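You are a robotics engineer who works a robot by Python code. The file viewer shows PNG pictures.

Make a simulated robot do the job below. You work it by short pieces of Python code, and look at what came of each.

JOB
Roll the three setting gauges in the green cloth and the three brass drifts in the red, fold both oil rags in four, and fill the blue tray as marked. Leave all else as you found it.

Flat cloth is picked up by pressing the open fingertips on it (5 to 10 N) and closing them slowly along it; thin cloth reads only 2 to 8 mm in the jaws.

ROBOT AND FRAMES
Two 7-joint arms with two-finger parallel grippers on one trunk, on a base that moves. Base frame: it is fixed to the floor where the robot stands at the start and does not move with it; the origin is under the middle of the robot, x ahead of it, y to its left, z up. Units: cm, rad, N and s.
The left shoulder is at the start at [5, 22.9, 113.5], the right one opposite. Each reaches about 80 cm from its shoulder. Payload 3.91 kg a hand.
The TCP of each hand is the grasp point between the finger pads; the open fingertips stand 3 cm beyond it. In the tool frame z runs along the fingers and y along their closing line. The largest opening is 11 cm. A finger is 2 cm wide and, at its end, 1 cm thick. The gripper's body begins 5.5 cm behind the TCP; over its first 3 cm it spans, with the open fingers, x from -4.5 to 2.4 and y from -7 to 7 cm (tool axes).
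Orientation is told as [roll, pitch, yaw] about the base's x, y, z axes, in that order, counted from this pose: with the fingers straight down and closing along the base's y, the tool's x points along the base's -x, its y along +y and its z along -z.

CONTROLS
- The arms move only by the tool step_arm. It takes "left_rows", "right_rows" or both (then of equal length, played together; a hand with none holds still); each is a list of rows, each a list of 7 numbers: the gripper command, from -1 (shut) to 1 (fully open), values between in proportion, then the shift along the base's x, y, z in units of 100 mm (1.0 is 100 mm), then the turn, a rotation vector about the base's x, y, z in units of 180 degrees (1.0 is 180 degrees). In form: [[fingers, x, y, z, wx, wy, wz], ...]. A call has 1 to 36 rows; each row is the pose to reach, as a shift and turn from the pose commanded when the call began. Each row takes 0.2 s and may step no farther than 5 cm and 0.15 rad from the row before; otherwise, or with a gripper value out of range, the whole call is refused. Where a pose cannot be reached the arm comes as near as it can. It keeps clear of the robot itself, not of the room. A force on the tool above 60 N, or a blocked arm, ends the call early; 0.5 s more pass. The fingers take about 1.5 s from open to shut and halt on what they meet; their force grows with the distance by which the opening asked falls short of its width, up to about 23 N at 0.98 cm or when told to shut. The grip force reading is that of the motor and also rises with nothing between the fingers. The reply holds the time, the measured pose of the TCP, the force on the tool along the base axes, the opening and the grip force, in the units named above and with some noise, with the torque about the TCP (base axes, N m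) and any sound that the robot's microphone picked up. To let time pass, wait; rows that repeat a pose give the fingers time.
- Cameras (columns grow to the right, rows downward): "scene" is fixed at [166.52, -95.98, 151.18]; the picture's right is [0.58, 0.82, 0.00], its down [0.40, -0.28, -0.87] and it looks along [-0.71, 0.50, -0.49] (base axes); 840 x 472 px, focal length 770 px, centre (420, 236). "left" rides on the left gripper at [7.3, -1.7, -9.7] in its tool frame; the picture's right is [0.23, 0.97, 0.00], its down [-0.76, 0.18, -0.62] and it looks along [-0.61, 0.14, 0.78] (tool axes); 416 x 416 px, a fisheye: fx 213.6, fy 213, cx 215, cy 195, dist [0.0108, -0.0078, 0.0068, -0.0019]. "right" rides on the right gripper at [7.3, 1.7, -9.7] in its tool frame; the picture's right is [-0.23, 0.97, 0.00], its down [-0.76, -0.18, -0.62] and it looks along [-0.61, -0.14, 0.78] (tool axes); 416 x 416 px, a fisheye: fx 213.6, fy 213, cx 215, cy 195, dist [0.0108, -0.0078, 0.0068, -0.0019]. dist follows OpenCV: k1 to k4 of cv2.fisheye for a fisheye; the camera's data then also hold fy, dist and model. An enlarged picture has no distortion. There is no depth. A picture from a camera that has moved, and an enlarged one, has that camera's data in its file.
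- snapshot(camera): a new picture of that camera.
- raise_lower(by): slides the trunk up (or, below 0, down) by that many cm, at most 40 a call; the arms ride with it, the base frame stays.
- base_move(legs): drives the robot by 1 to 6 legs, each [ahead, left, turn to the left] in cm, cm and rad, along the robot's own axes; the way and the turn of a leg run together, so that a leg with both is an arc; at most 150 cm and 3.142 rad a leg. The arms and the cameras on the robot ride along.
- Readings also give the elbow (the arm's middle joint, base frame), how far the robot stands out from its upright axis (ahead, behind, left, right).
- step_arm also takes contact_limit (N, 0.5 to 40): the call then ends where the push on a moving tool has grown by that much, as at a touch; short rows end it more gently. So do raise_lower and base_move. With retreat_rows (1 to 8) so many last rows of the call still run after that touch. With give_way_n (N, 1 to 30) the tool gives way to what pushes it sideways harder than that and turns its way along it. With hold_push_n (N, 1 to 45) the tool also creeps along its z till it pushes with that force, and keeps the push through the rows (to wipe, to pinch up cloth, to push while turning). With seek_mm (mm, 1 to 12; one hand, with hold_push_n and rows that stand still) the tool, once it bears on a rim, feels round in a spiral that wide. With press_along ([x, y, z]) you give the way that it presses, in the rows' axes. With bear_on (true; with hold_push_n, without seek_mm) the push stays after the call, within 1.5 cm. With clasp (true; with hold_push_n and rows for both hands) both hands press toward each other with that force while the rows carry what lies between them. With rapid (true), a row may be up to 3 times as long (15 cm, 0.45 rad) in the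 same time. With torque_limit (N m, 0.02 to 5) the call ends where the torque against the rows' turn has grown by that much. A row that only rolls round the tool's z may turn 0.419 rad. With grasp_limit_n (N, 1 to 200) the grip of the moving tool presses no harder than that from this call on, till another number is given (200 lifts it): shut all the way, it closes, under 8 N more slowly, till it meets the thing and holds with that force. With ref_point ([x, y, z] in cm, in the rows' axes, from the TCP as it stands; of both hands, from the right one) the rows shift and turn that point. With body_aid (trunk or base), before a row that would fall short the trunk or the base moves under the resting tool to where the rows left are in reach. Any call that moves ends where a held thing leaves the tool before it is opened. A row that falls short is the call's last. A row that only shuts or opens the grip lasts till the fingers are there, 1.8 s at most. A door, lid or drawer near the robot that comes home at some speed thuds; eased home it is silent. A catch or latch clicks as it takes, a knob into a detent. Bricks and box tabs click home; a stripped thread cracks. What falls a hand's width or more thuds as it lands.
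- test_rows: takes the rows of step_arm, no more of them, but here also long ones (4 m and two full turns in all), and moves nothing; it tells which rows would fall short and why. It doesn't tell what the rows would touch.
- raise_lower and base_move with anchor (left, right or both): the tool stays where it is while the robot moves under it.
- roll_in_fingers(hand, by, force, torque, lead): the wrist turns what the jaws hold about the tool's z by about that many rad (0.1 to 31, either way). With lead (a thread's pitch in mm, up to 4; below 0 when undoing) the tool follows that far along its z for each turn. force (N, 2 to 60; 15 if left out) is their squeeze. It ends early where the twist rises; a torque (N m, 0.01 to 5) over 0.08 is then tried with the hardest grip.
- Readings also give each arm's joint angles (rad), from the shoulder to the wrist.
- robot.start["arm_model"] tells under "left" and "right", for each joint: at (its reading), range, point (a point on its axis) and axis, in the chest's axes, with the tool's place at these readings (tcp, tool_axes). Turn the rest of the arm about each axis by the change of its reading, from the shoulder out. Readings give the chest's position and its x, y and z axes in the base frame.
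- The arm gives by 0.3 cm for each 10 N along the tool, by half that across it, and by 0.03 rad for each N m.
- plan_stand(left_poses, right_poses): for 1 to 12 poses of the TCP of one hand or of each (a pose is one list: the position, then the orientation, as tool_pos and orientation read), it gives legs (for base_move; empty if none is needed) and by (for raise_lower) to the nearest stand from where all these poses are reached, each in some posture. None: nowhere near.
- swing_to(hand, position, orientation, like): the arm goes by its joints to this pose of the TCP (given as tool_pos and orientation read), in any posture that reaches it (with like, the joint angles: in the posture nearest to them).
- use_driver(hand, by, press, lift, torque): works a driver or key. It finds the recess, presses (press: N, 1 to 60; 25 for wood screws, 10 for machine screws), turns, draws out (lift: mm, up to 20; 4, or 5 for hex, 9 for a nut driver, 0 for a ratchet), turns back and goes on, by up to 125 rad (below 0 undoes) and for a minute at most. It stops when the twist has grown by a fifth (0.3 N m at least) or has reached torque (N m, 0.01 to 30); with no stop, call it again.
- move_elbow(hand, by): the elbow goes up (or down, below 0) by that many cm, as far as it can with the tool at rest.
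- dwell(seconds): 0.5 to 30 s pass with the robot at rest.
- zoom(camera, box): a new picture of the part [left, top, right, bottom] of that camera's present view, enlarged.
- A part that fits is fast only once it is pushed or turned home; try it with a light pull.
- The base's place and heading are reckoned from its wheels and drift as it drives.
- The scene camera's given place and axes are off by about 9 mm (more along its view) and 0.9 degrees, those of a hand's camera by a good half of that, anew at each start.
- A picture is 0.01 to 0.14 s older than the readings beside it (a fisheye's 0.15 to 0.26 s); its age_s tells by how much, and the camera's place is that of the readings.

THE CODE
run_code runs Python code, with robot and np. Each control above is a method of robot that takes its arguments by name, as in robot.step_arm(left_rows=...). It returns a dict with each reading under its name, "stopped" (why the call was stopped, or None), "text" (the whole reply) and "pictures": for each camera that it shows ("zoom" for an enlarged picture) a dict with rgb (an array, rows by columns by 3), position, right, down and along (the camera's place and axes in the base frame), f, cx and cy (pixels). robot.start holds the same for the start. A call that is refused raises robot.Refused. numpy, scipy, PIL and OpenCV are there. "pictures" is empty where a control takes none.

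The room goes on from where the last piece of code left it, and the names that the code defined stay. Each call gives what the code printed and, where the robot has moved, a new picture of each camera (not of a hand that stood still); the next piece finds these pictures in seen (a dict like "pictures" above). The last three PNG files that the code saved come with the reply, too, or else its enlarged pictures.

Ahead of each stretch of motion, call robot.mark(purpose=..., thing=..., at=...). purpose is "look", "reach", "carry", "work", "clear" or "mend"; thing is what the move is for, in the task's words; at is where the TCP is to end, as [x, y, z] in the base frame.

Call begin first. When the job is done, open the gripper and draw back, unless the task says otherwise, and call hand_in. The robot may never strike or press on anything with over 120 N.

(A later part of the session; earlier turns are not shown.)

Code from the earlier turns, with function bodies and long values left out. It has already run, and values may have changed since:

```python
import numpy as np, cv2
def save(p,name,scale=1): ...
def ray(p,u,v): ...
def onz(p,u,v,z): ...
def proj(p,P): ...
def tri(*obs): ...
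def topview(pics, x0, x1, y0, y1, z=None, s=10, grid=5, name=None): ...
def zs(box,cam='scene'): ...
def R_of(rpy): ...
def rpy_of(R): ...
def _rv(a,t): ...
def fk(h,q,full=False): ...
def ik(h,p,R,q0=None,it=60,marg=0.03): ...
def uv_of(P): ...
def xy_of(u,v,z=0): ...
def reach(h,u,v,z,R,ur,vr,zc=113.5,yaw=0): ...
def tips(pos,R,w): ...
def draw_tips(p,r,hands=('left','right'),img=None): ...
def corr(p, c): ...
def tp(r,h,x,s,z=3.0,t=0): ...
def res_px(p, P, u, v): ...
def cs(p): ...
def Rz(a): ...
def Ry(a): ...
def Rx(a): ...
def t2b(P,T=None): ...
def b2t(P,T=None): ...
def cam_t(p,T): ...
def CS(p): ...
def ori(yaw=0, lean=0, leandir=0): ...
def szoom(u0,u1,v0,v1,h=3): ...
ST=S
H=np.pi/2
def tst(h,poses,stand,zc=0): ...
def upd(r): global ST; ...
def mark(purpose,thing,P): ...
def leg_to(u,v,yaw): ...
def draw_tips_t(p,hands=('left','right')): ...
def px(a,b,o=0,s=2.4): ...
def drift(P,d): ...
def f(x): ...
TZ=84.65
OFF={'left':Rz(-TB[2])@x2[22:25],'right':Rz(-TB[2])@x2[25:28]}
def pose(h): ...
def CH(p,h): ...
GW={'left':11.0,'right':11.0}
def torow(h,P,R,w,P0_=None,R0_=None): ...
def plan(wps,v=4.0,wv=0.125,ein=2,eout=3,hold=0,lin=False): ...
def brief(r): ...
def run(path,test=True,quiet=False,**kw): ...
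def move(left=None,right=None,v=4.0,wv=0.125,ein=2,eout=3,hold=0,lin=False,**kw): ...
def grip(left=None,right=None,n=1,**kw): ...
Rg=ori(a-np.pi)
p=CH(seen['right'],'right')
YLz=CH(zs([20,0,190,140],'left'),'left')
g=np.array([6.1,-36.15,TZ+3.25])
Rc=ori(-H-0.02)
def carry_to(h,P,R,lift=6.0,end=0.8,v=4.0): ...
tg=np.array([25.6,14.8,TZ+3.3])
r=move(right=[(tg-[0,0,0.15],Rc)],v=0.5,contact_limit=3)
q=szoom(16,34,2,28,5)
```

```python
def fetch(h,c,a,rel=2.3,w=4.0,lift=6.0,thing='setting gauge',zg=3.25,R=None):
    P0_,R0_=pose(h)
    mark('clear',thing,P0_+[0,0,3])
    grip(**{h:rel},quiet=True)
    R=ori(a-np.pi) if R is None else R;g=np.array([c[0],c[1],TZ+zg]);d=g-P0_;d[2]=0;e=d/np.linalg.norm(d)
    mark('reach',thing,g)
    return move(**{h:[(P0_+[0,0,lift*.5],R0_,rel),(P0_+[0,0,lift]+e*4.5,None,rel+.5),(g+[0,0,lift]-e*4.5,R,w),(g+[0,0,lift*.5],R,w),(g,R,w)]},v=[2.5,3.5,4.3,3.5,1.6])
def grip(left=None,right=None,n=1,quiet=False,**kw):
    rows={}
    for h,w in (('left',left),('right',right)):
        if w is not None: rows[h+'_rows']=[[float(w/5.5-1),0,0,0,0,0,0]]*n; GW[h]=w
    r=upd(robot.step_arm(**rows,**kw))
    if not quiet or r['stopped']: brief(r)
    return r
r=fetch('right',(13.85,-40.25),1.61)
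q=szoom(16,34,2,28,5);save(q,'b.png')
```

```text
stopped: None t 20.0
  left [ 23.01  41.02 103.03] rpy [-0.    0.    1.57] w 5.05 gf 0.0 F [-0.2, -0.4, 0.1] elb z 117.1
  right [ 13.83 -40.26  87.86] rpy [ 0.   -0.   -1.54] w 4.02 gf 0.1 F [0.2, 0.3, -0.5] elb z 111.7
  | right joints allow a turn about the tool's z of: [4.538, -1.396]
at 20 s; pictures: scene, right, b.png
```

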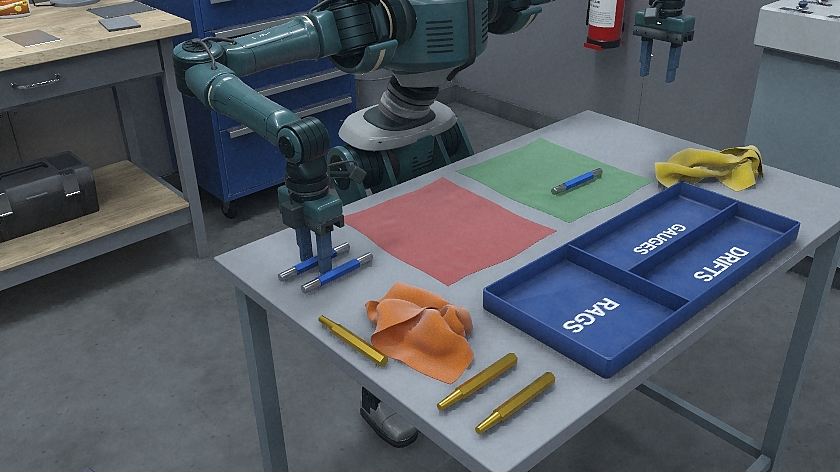

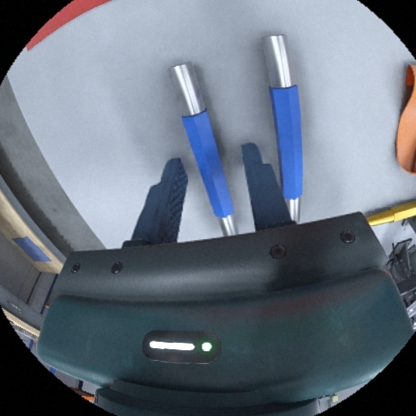

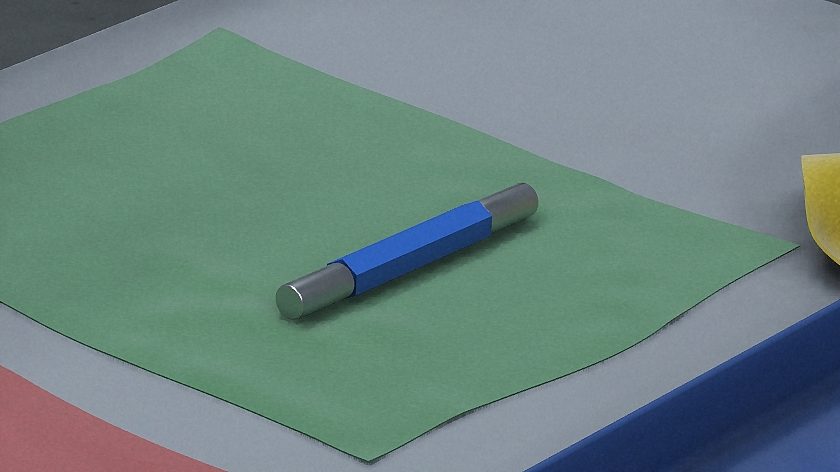

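```python
grip(right=0,quiet=True);print(ST['right_grip_width'])
tg=np.array([22.55,14.85,TZ+3.5])
mark('carry','setting gauge',tg)
r=move(right=carry_to('right',tg,Rc,end=0),v=[2.5,3.5,4.3,3.5,1.3],eout=4,hold=2)
q=szoom(16,34,2,28,5);save(draw_tips_t(q),'b.png')
```

```text
1.65
stopped: None t 25.5
  left [ 23.02  41.02 103.02] rpy [-0.    0.    1.57] w 5.05 gf 0.0 F [-0.3, -0.3, 0.8] elb z 117.1
  right [22.54 14.85 88.17] rpy [-0.    0.   -1.59] w 1.62 gf 22.6 F [0.1, 0.3, -1.8] elb z 116.59
  | right joints allow a turn about the tool's z of: [3.142, -2.793]
at 26 s; pictures: scene, right, b.png
```

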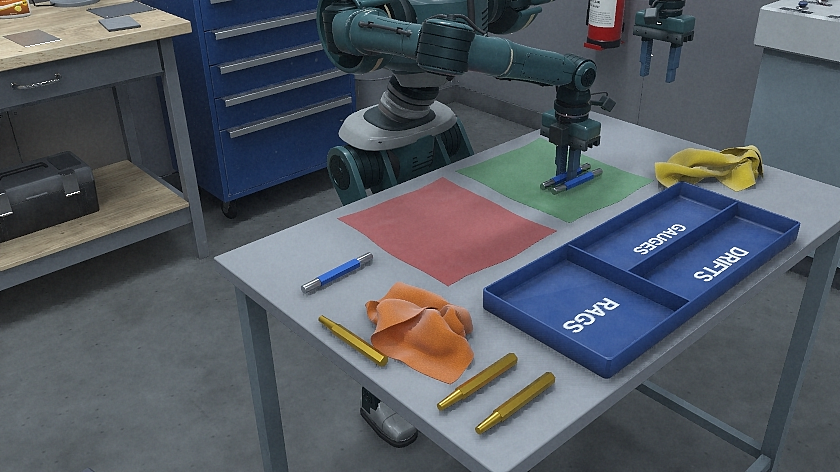

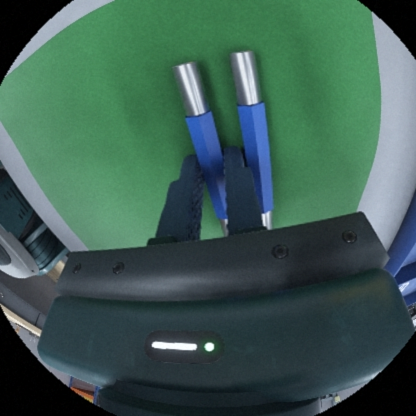

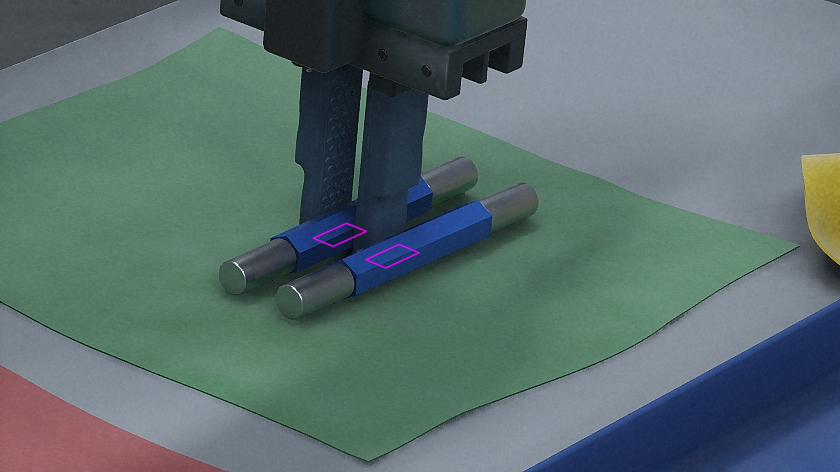

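```python
r=fetch('right',(19.1,-39.45),1.615,rel=2.05)
q=szoom(16,34,2,28,5);save(q,'b.png')
```

```text
stopped: None t 30.4
  left [ 23.01  41.02 103.03] rpy [-0.    0.    1.57] w 5.05 gf 0.1 F [-0.3, -0.3, 0.4] elb z 117.1
  right [ 19.1  -39.5   87.93] rpy [ 0.   -0.01 -1.53] w 3.94 gf 0.1 F [0.0, 0.0, 0.0] elb z 113.4
  | right joints allow a turn about the tool's z of: [4.363, -1.396]
at 30 s; pictures: scene, right, b.png
```

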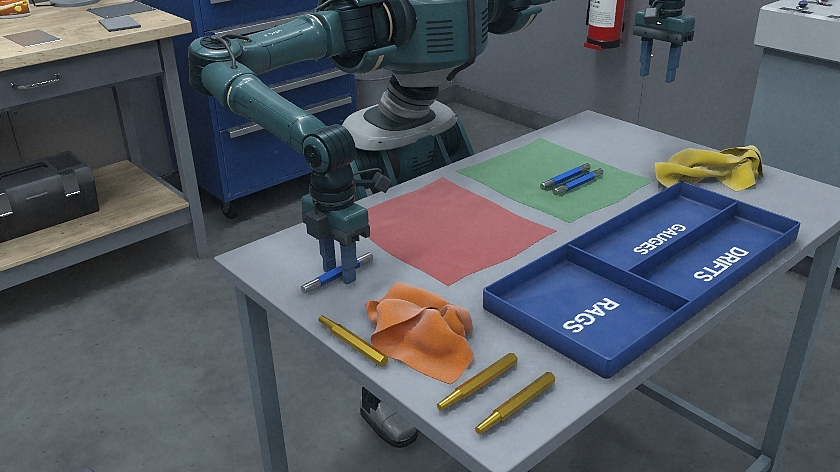

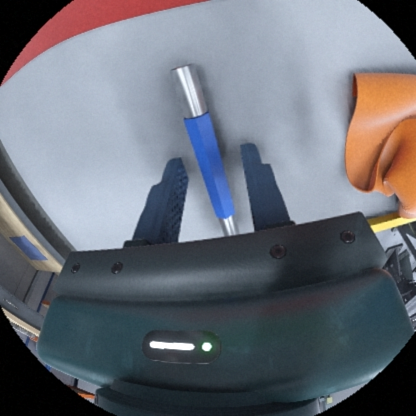

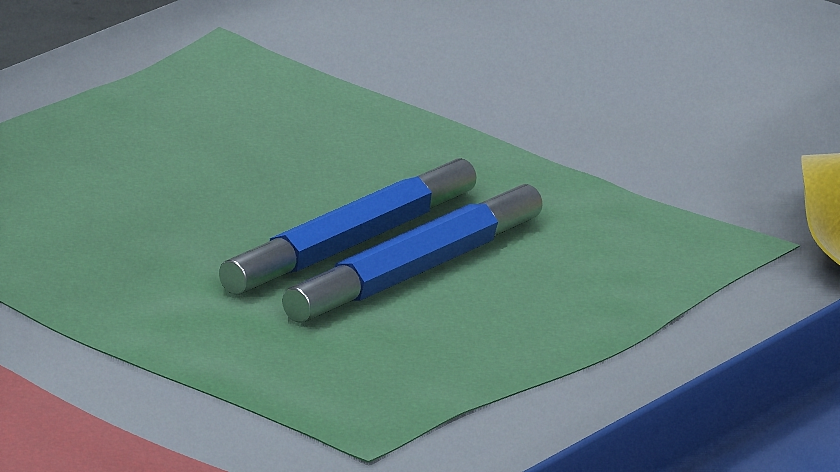

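```python
grip(right=0,quiet=True);print(ST['right_grip_width'])
tg=np.array([19.4,14.85,TZ+3.5])
mark('carry','setting gauge',tg)
r=move(right=carry_to('right',tg,Rc,end=0),v=[2.5,3.5,4.3,3.5,1.3],eout=4,hold=2)
q=szoom(16,34,2,28,5);save(draw_tips_t(q),'b.png')
topview(CH(seen['right'],'right'),8,38,0,32,z=TZ+1.1,s=22,grid=2,name='a.png')
```

```text
1.65
stopped: None t 36.3
  left [ 23.02  41.02 103.02] rpy [0.   0.   1.57] w 5.05 gf 0.1 F [-0.4, -0.4, 0.2] elb z 117.2
  right [19.41 14.94 88.13] rpy [ 0.    0.01 -1.59] w 1.62 gf 22.5 F [0.1, -0.1, -1.5] elb z 116.9
  | right joints allow a turn about the tool's z of: [2.967, -2.967]
at 36 s; pictures: scene, right, b.png, a.png
```

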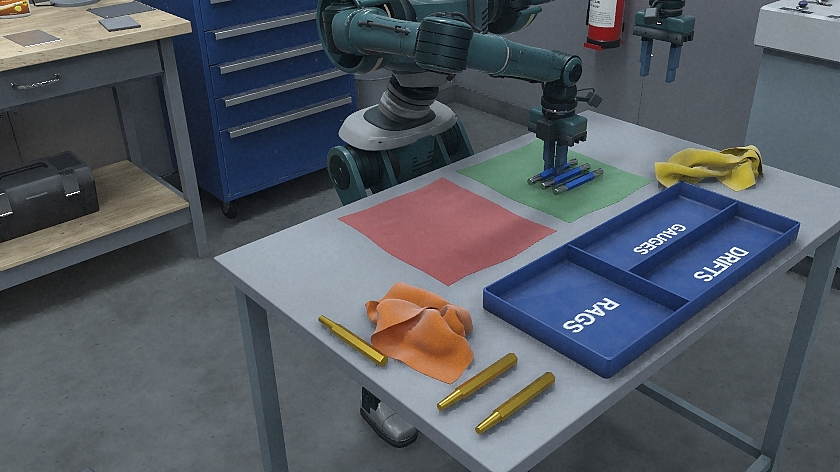

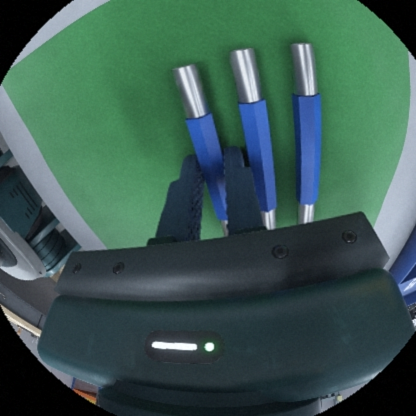

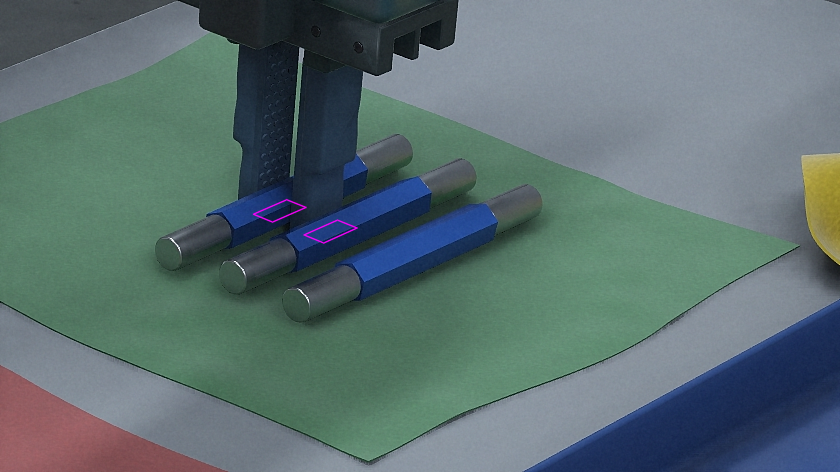

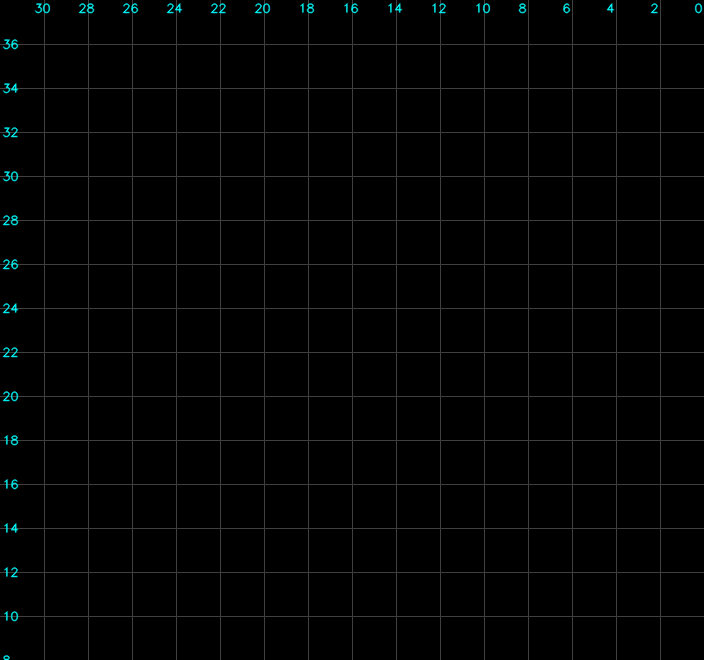

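```python
def hand(h): return CH(robot.snapshot(camera=h)['pictures'][h],h)
mark('work','setting gauges',(22.0,14.85,TZ+3.5))
grip(right=2.05,quiet=True)
P,_=pose('right')
path={'right':[(np.array([u,14.85,TZ+z]),Rc,w) for u,z,w in [(19.4,4.2,2.05),(19.4,5.3,2.05),(19.5,5.9,2.05),(19.9,6.1,3.3),(20.5,6.1,4.7),(21.1,6.1,6.1),(21.7,6.1,7.5),(22.3,6.1,8.8),(22.6,6.0,9.6),(22.6,5.8,9.6),(22.6,5.2,9.6),(22.6,4.3,9.6),(22.6,3.7,9.6),(22.6,3.45,9.6),(22.6,3.45,9.6)]]}
r=run(path,quiet=True)
path={'right':[(np.array([22.6-0.5*s,14.85,TZ+3.45+0.25*s]),Rc,9.6-4.6*s) for s in np.linspace(0,1,11)[1:]]}
r=run(path)
q=szoom(16,34,2,28,5);save(draw_tips_t(q),'b.png')
topview(hand('right'),8,38,0,32,z=TZ+1.1,s=22,grid=2,name='a.png')
```

```text
stopped: None t 43.7
  left [ 23.01  41.02 103.03] rpy [-0.    0.    1.57] w 5.05 gf 0.1 F [-0.5, -0.3, 0.0] elb z 117.2
  right [22.19 14.85 88.19] rpy [-0.    0.   -1.59] w 5.18 gf 3.5 F [0.3, 0.2, -0.3] elb z 116.78
  | right joints allow a turn about the tool's z of: [3.142, -2.793]
at 44 s; pictures: scene, right, b.png, a.png
```

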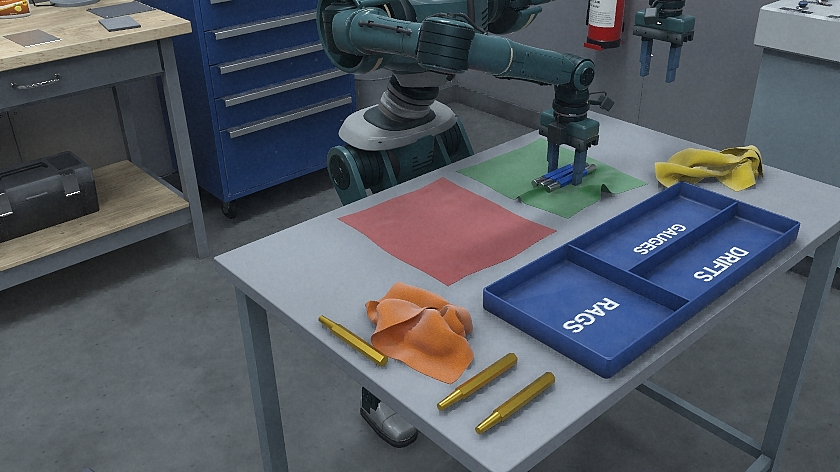

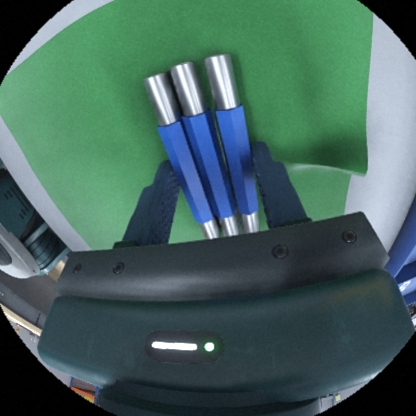

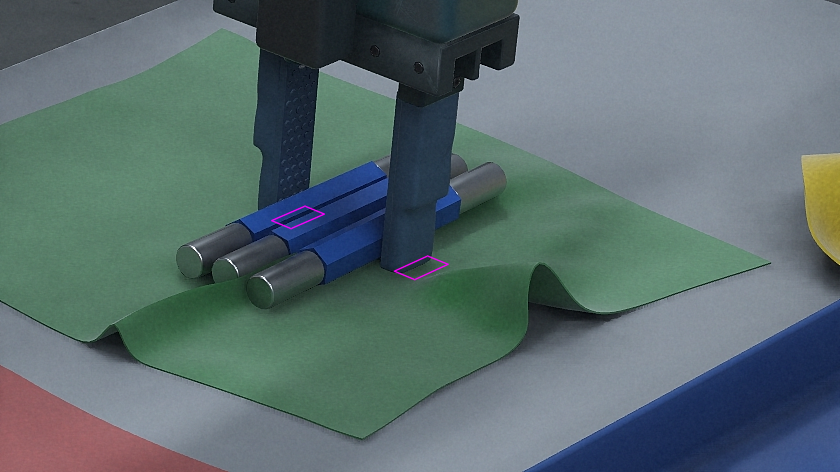

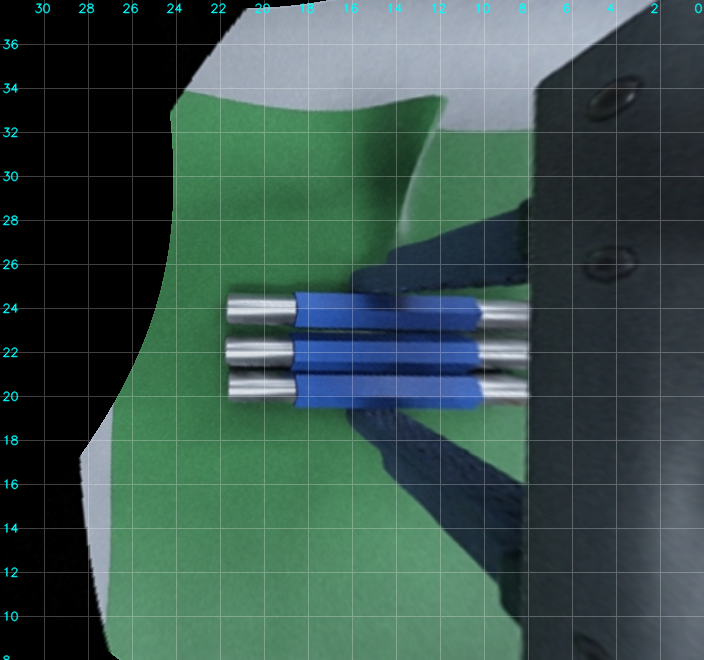

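```python
A=onz(q,362,438,TZ+.1);B=onz(q,770,263,TZ+.1);print(A,B)
pr=np.array([A[0]-3.0,A[1]+2.0,TZ+3]);pl=np.array([B[0]-3.0,B[1]-1.9,TZ+3]);print(pr,pl)
RR_=ori(-H);RL_=ori(H)
mark('reach','green cloth',pr)
grip(right=6.0,quiet=True)
P,_=pose('right')
r=move(right=[(P+[0,0,2.8],None,6.0),(P+[2,-4,3.6],RR_,5),(pr+[0,0,3],RR_,3.8),(pr+[0,0,1.3],RR_,3.8)],
       left=[((24,38,100),None,4.5),((26,32,96),None,4),(pl+[0,0,3.5],RL_,3.8),(pl+[0,0,1.3],RL_,3.8)],v=[2.5,3.5,3,1.5],hold=1)
q=szoom(16,36,0,30,5);save(draw_tips_t(q),'b.png')
save(np.hstack([topview(hand('left'),14,38,12,34,z=TZ+.1,s=22,grid=2),topview(hand('right'),14,38,-4,18,z=TZ+.1,s=22,grid=2)]),'a.png')
```

```text
[32.01  2.86 84.75] [33.77 25.57 84.75]
[29.01  4.86 87.65] [30.77 23.67 87.65]
stopped: None t 47.0
  left [30.79 23.68 88.94] rpy [0.   0.   1.57] w 3.75 gf 0.0 F [-0.6, 0.0, -0.1] elb z 112.31
  right [28.93  4.9  89.02] rpy [ 0.   -0.   -1.56] w 3.78 gf 0.1 F [0.0, 0.6, -0.1] elb z 116.49
  | left joints allow a turn about the tool's z of: [2.443, -3.491]
  | right joints allow a turn about the tool's z of: [3.491, -2.443]
at 47 s; pictures: scene, right, left, b.png, a.png
```

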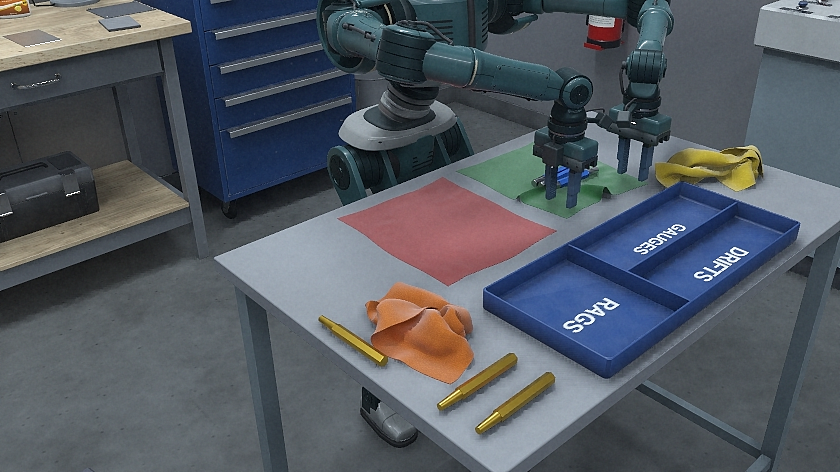

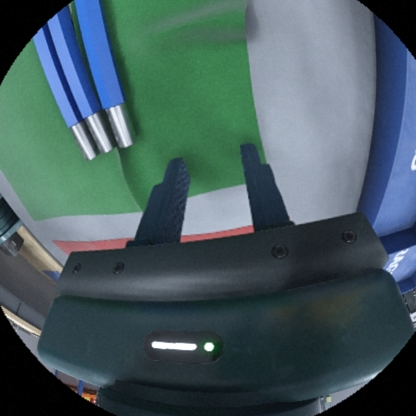

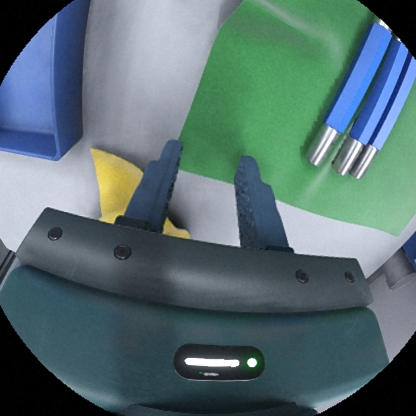

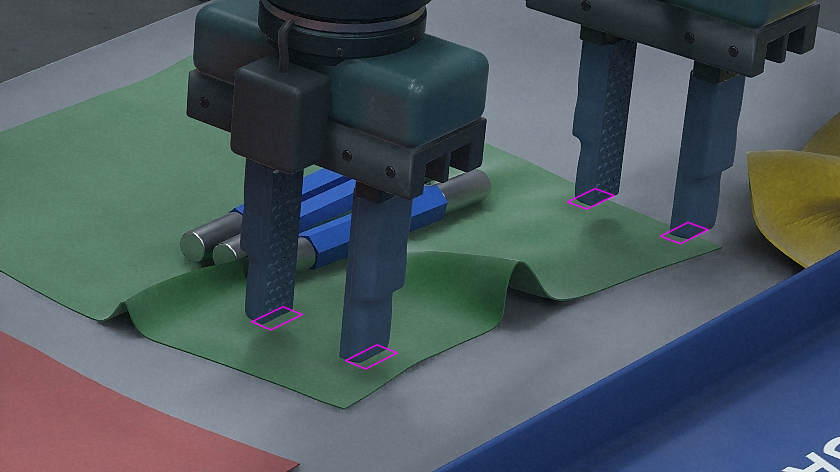

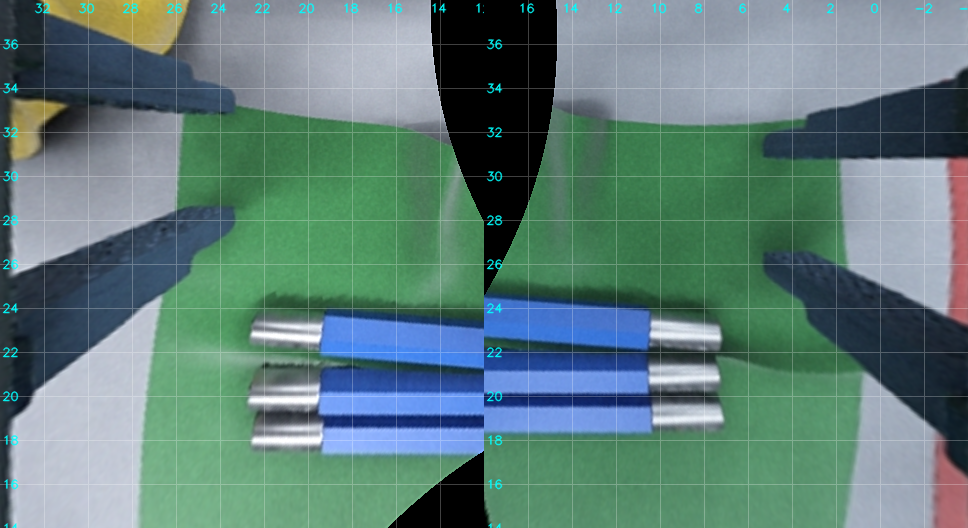

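```python
def pinch(tgt,w0,shift=None,push=7,nclose=10,nwait=4):
    # tgt: {hand:(P,R)} just above the cloth; then press and shut slowly in one call
    hs=list(tgt);rows={}
    for h in hs:
        P,R=tgt[h];sh=np.zeros(3) if shift is None else np.asarray(shift[h],float)
        L=[torow(h,P,R,w0)]*(nwait+1)
        for s in np.linspace(0,1,nclose+1)[1:]: L.append(torow(h,P+sh*s,R,w0*(1-s)))
        L+=[L[-1]]*2; rows[h+'_rows']=L; GW[h]=0
    r=upd(robot.step_arm(**rows,hold_push_n=push));brief(r);return r
mark('work','green cloth',pr)
r=pinch({'right':(np.array([29.15,4.7,TZ+3.55]),RR_),'left':(np.array([30.25,23.8,TZ+3.55]),RL_)},3.8,shift={'left':(-0.6,0,0),'right':(-0.3,0,0)})
q=szoom(16,36,0,30,5);save(draw_tips_t(q),'b.png')
```

```text
stopped: None t 52.8
  left [29.67 23.81 87.79] rpy [0.   0.   1.58] w 0.19 gf 24.2 F [0.2, 0.4, 5.8] elb z 111.69
  right [28.91  4.7  88.16] rpy [ 0.01  0.01 -1.57] w 0.19 gf 22.9 F [-0.6, 0.6, 7.0] elb z 115.9
  | left joints allow a turn about the tool's z of: [2.443, -3.491]
  | right joints allow a turn about the tool's z of: [3.491, -2.443]
at 53 s; pictures: scene, right, left, b.png
```

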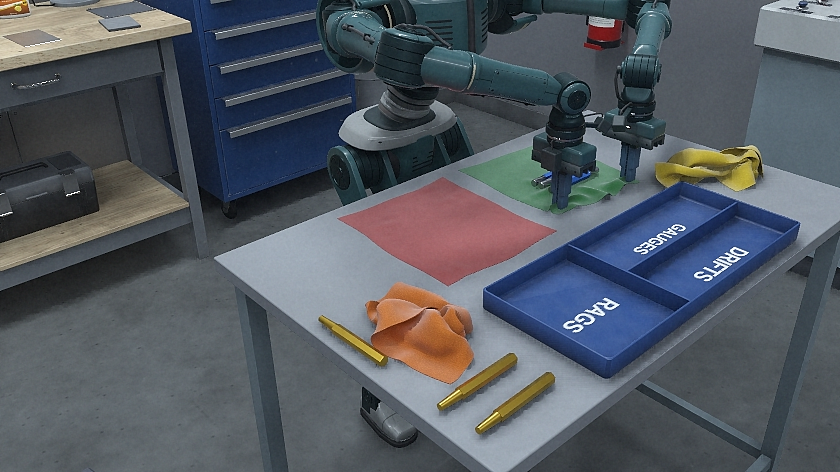

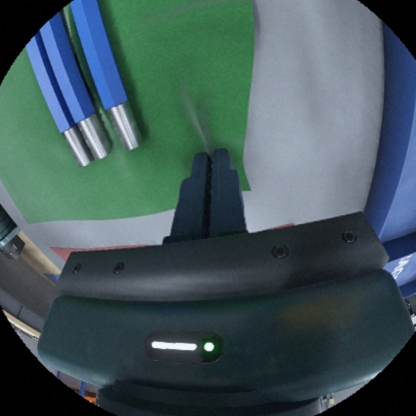

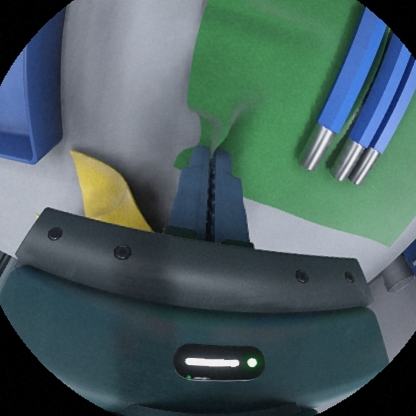

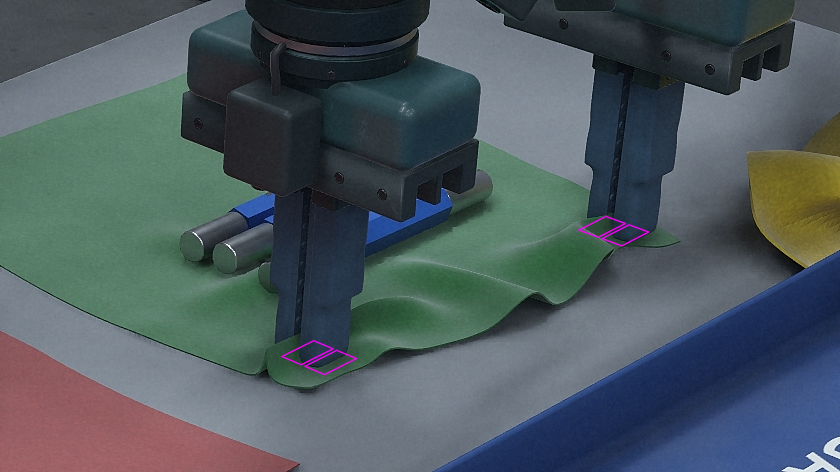

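```python
def tipwp(u,v,z,R,w=None): return (np.array([u,v,TZ+z])-3*R[:,2],R,w)
OFF['right']=OFF['right']+[0,0,-0.3]   # from the touch on the cloth
arc=[(29.0,1.6,0,.15),(27.6,3.7,-.12,.5),(24.8,5.0,-.3,.8),(22.3,4.2,-.5,1),(20.6,2.9,-.62,1)]
Rw=[tipwp(u-.2,4.7-1.0*s,z,ori(-H,l)) for u,z,l,s in arc];Lw=[tipwp(u+.3,23.8+1.2*s,z,ori(H,l)) for u,z,l,s in arc]
mark('work','green cloth',Rw[-1][0])
r=move(left=Lw,right=Rw,v=1.3,wv=0.07,hold=1)
q=szoom(10,36,0,30,5);save(q,'b.png')
```

```text
stopped: None t 56.0
  left [19.04 24.68 89.8 ] rpy [-0.62  0.01  1.56] w 0.19 gf 23.1 F [0.3, -7.6, 0.9] elb z 111.6
  right [18.6   3.93 89.74] rpy [ 0.61  0.01 -1.57] w 0.19 gf 23.5 F [-0.1, 7.7, 0.0] elb z 118.11
  | left joints allow a turn about the tool's z of: [3.84, -3.491]
  | right joints allow a turn about the tool's z of: [3.316, -4.014]
at 56 s; pictures: scene, right, left, b.png
```

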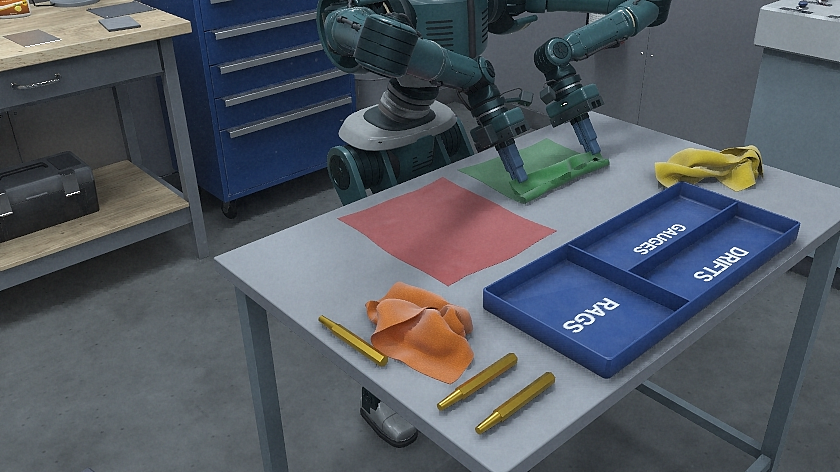

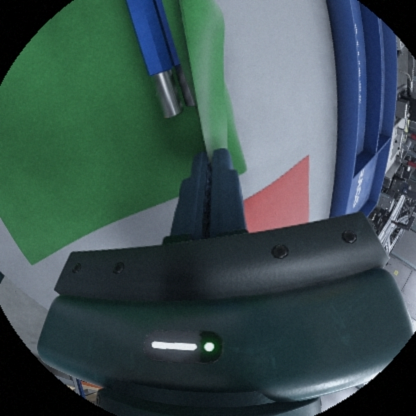

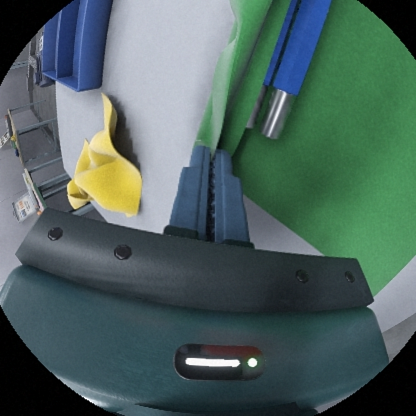

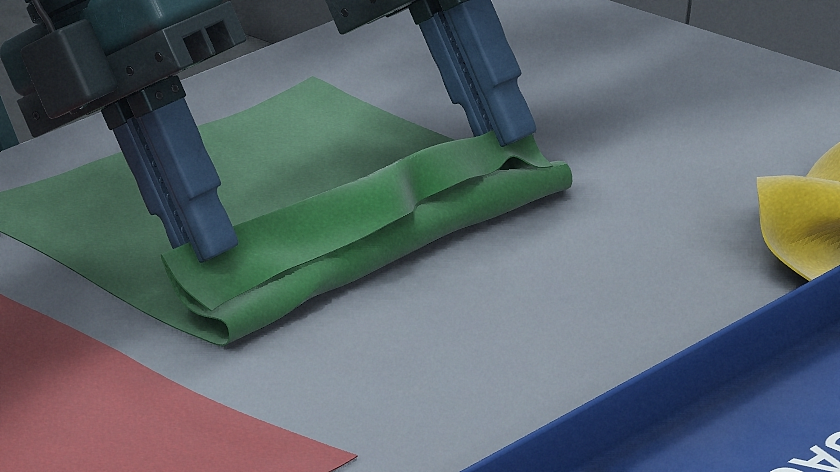

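```python
hl=CH(zs([150,0,340,190],'left'),'left');hr=CH(zs([100,0,290,190],'right'),'right')
save(np.hstack([hl['rgb'],hr['rgb']]),'a.png',2)
save(np.hstack([topview(hand('left'),10,30,10,32,z=TZ+1.1,s=22,grid=2),topview(hand('right'),10,30,-4,18,z=TZ+1.1,s=22,grid=2)]),'c.png')
print(onz(q,228,343,TZ+.2),onz(q,571,187,TZ+.3),onz(q,211,310,TZ+1.9),onz(q,415,208,TZ+2.6),onz(q,314,77,TZ))
```

```text
[22.85  1.71 84.85] [23.39 27.03 84.95] [22.27  1.07 86.55] [22.6  15.29 87.25] [ 4.62 29.49 84.65]
at 56 s; pictures: a.png, c.png
```

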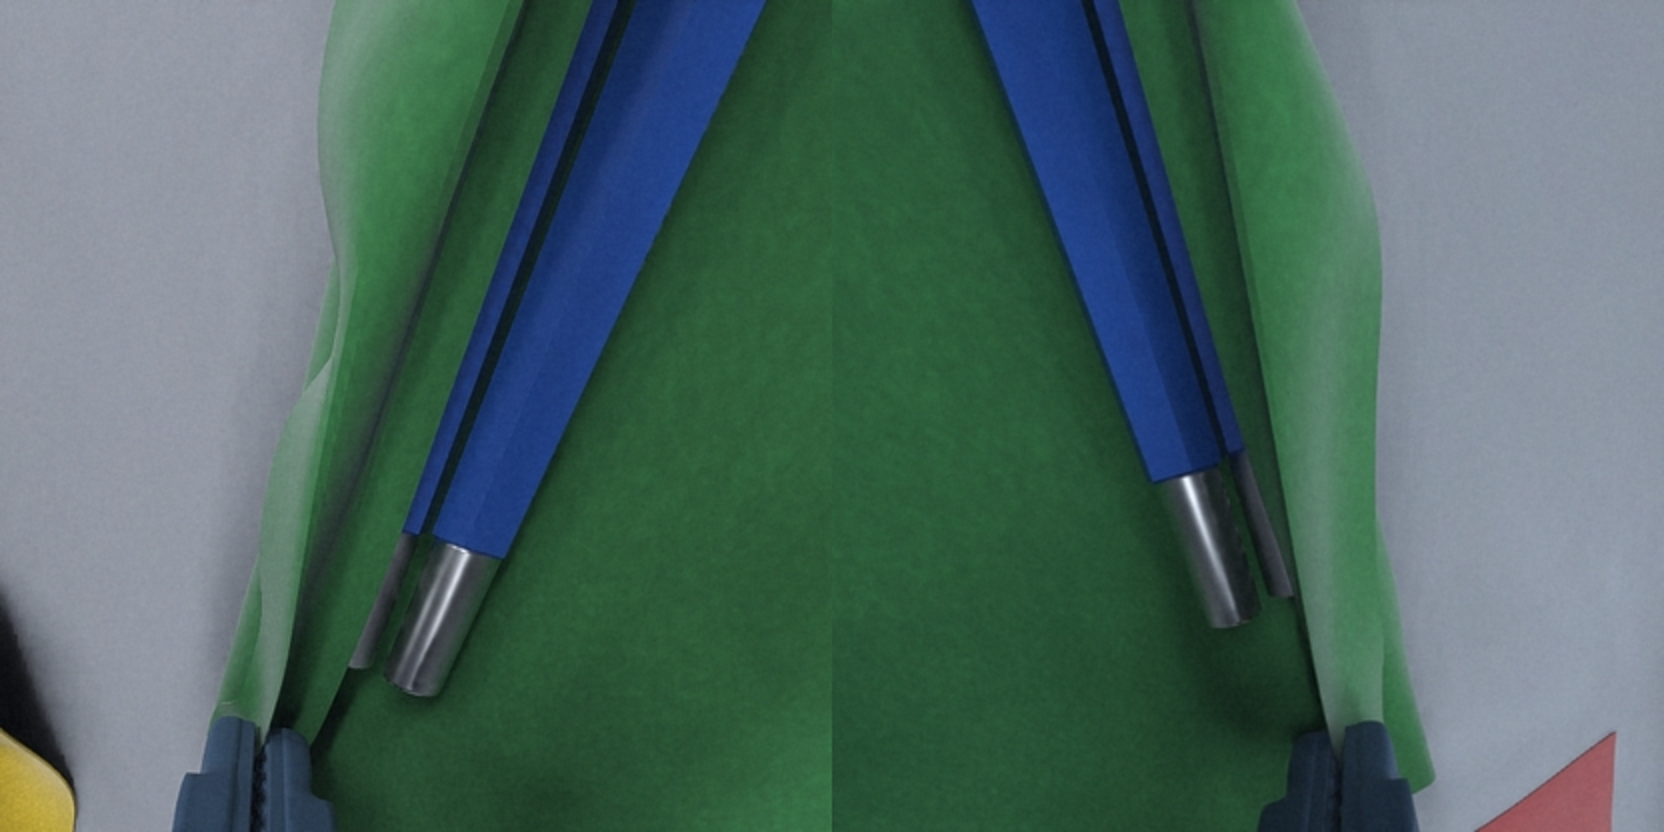

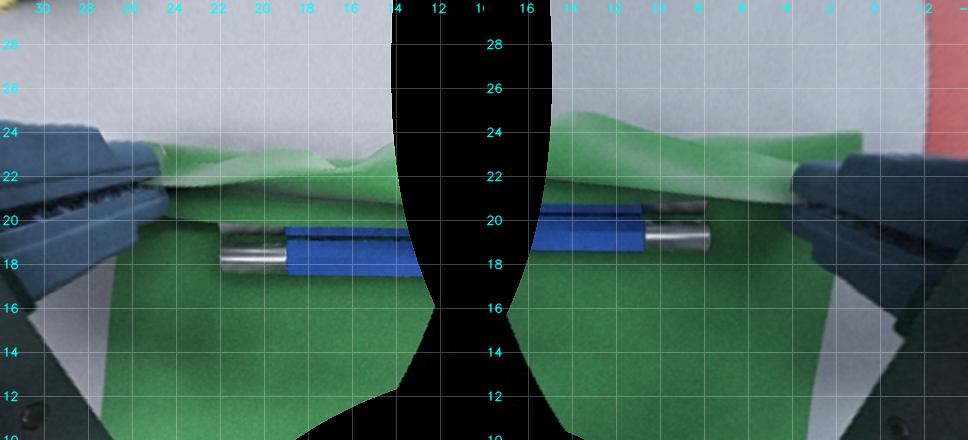

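```python
Rw=[tipwp(20.1,4.3,2.5,ori(-H,-.7),0),tipwp(20.0,4.3,2.4,ori(-H,-.72),1.6),tipwp(18.8,4.3,2.3,ori(-H,-.72),2.4),tipwp(16.8,4.3,3.2,ori(-H,-.62),2.6),tipwp(14.5,4.3,5.0,ori(-H,-.45),3.0)]
Lw=[tipwp(20.4,24.3,2.5,ori(H,-.7),0),tipwp(20.3,24.3,2.4,ori(H,-.72),1.6),tipwp(19.1,24.3,2.3,ori(H,-.72),2.4),tipwp(17.1,24.3,3.2,ori(H,-.62),2.6),tipwp(14.8,24.3,5.0,ori(H,-.45),3.0)]
r=move(left=Lw[:1],right=Rw[:1],v=0.6,wv=0.06,quiet=True)
mark('clear','green cloth',Rw[-1][0])
grip(left=1.8,right=1.8,quiet=True)
r=move(left=Lw[2:],right=Rw[2:],v=1.3,wv=0.07,hold=1)
q=szoom(10,30,0,30,4);save(q,'b.png')
```

```text
stopped: None t 60.3
  left [13.53 24.24 92.36] rpy [-0.45 -0.    1.57] w 2.81 gf 0.0 F [0.0, -0.3, 0.2] elb z 112.59
  right [13.25  4.24 92.33] rpy [ 0.45  0.01 -1.57] w 2.81 gf 0.1 F [0.0, 0.2, -0.5] elb z 119.7
  | left joints allow a turn about the tool's z of: [3.84, -2.967]
  | right joints allow a turn about the tool's z of: [2.967, -4.189]
at 60 s; pictures: scene, right, left, b.png
```

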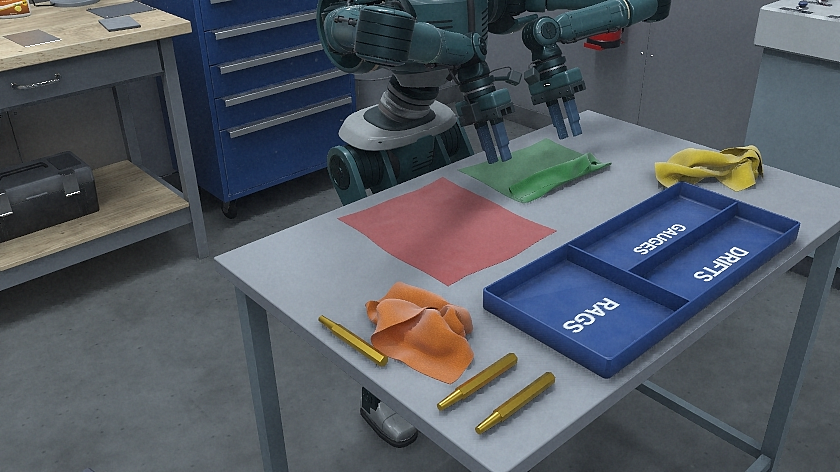

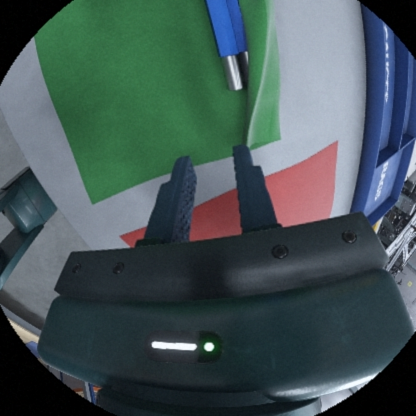

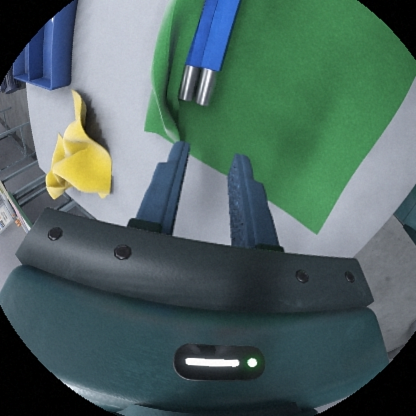

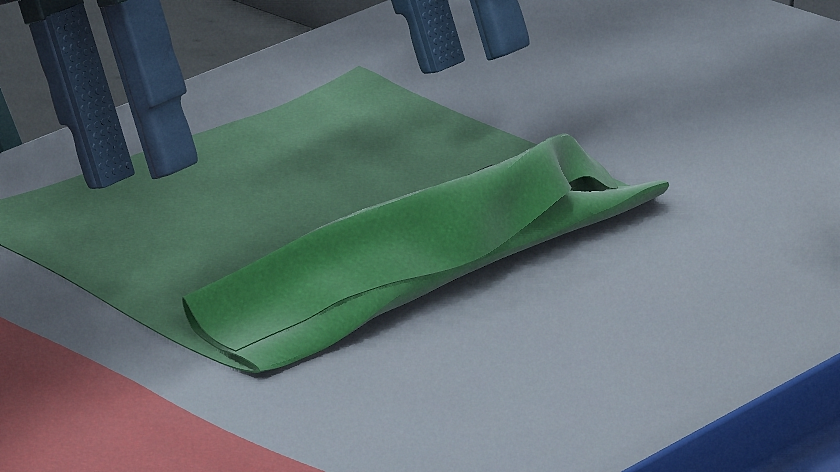

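```python
hl=CH(zs([100,0,270,170],'left'),'left');hr=CH(zs([160,0,330,170],'right'),'right')
save(np.hstack([hl['rgb'],hr['rgb']]),'a.png',2)
q1=szoom(17,26,0,12,4);q2=szoom(17,26,16,29,4);save(np.vstack([q1['rgb'],q2['rgb']]),'b.png')
save(np.hstack([topview(hand('left'),10,30,10,32,z=TZ+1.1,s=22,grid=2),topview(hand('right'),10,30,-4,18,z=TZ+1.1,s=22,grid=2)]),'c.png')
```

```text
at 60 s; pictures: a.png, b.png, c.png
```

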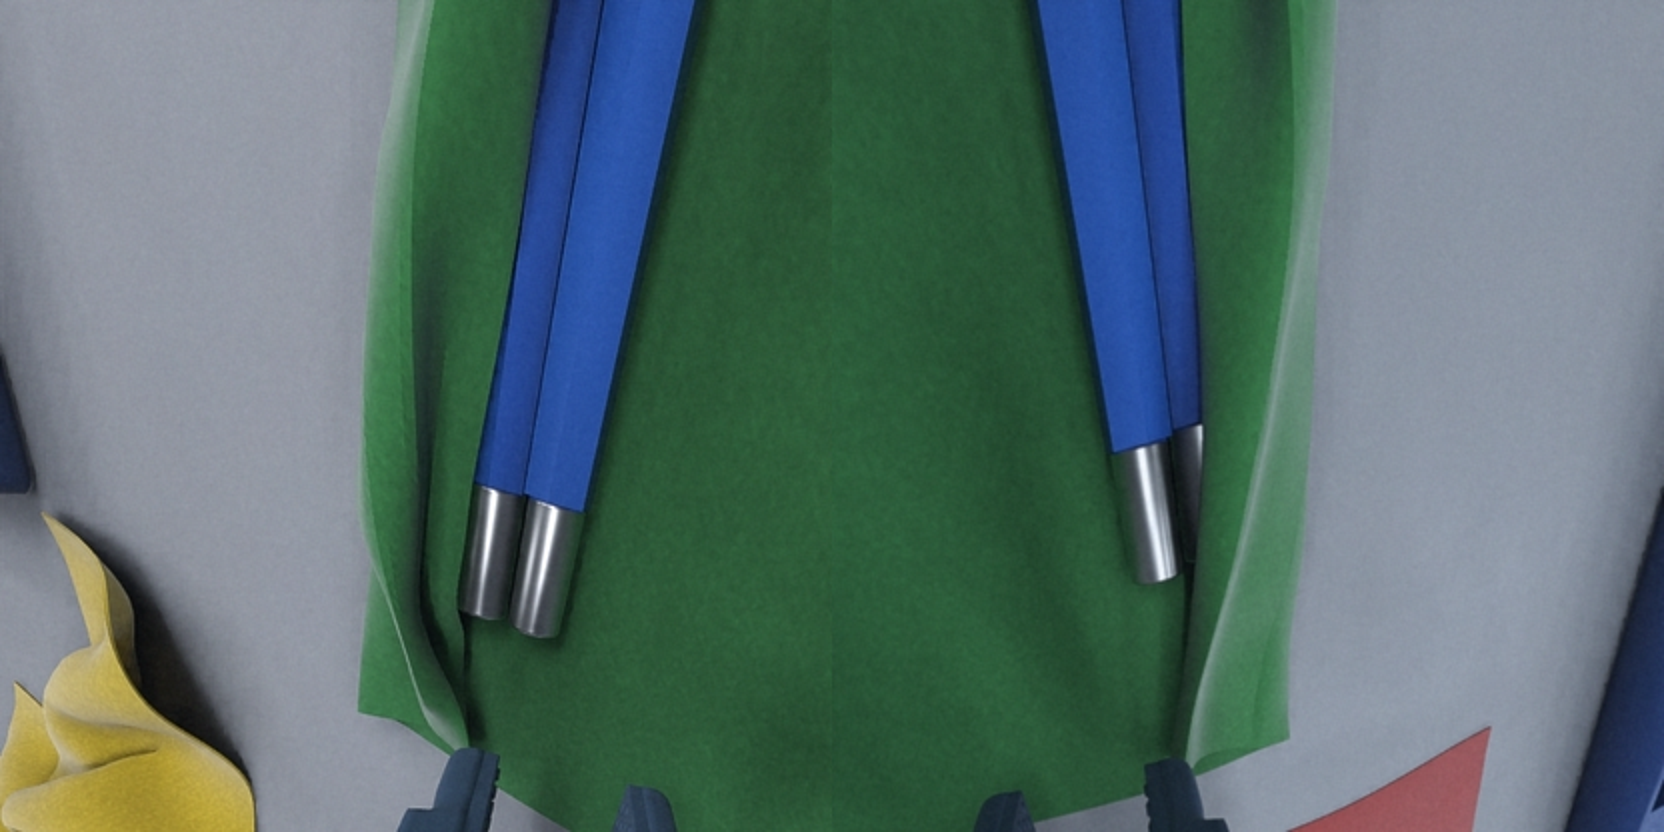

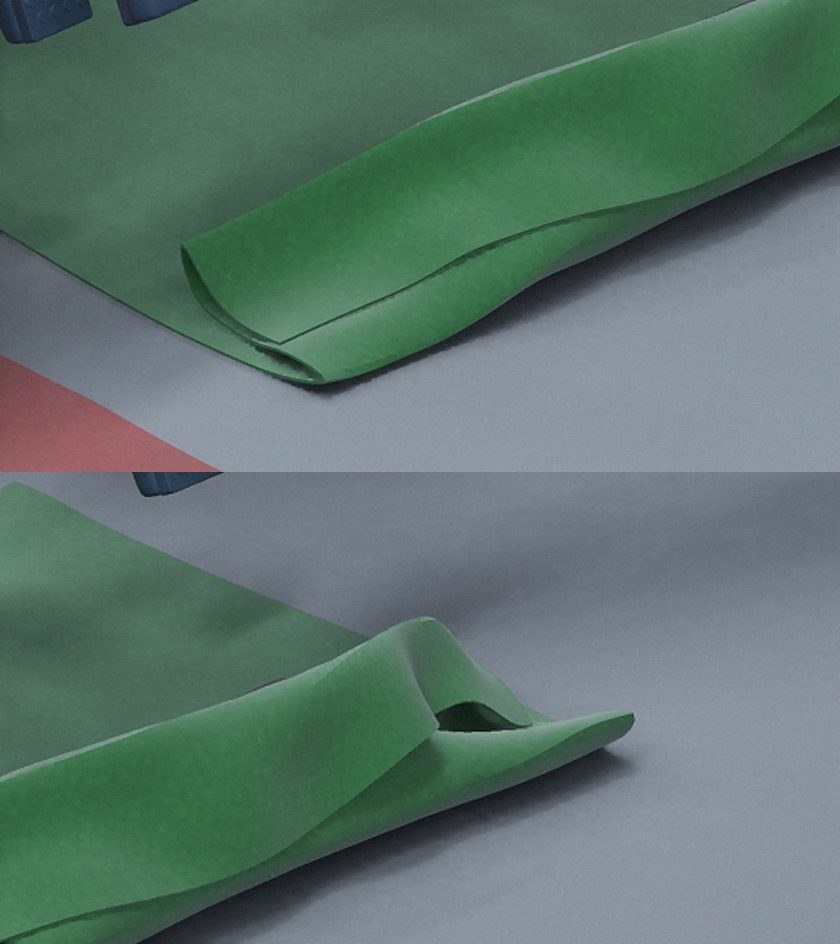

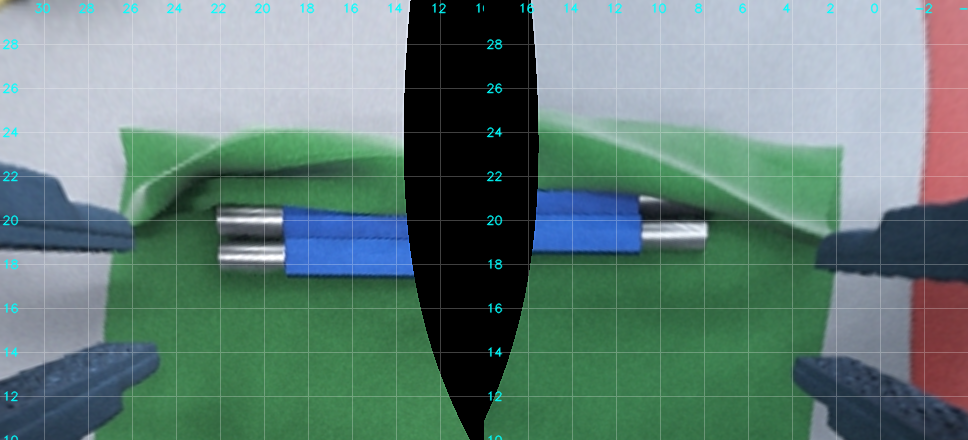

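```python
print('crest R end',tri((q1,183,247),(hr,177.5,381)))
print('fold R end',tri((q1,322,381),(hr,(1290-832)/2,739/2)))
print('hem R corner',tri((q1,282,343),(hr,(1262-832)/2,745/2)))
print('fold L end',tri((q2,633,716-472),(hl,358/2,711/2)))
def epi(pa,u,v,pb,name,zr=(0,5),sc=1):
    im=np.ascontiguousarray(pb['rgb']).copy()
    for z in np.arange(zr[0],zr[1]+.1,1.0):
        c=proj(pb,onz(pa,u,v,TZ+z));cv2.circle(im,(int(c[0]),int(c[1])),2,(255,0,255),-1)
    return im
for z in (2,3,4): print(z,onz(q2,428,145,TZ+z),onz(q1,300,192,TZ+z),onz(q1,620,52,TZ+z))
im=epi(q2,428,145,hl,'');im2=epi(q1,300,192,hr,'')
save(np.hstack([im,im2]),'a.png',2)
qq=szoom(0,26,-3,32,1);topview(qq,0,28,-4,32,s=22,grid=2,name='c.png')
HL,HR=hand('left'),hand('right')
print(onz(HR,92,204,TZ),onz(HR,338,141,TZ),onz(HR,120,237,TZ),onz(HL,318,234,TZ))
```

```text
crest R end (array([18.6 ,  2.39, 86.43]), [0.52, 0.52])
fold R end (array([23.48,  1.17, 85.42]), [0.3, 0.3])
hem R corner (array([22.06,  1.53, 85.68]), [0.35, 0.35])
fold L end (array([24.09, 26.62, 85.76]), [0.04, 0.04])
2 [18.9  26.15 86.65] [18.44  5.6  86.65] [18.52 16.55 86.65]
3 [20.26 24.22 87.65] [19.8   3.98 87.65] [19.88 14.76 87.65]
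4 [21.61 22.28 88.65] [21.17  2.37 88.65] [21.24 12.98 88.65]
[ 4.17  3.01 84.65] [35.16 -2.86 84.65] [ 4.55 -1.66 84.65] [ 4.42 29.27 84.65]
at 60 s; pictures: a.png, c.png
```

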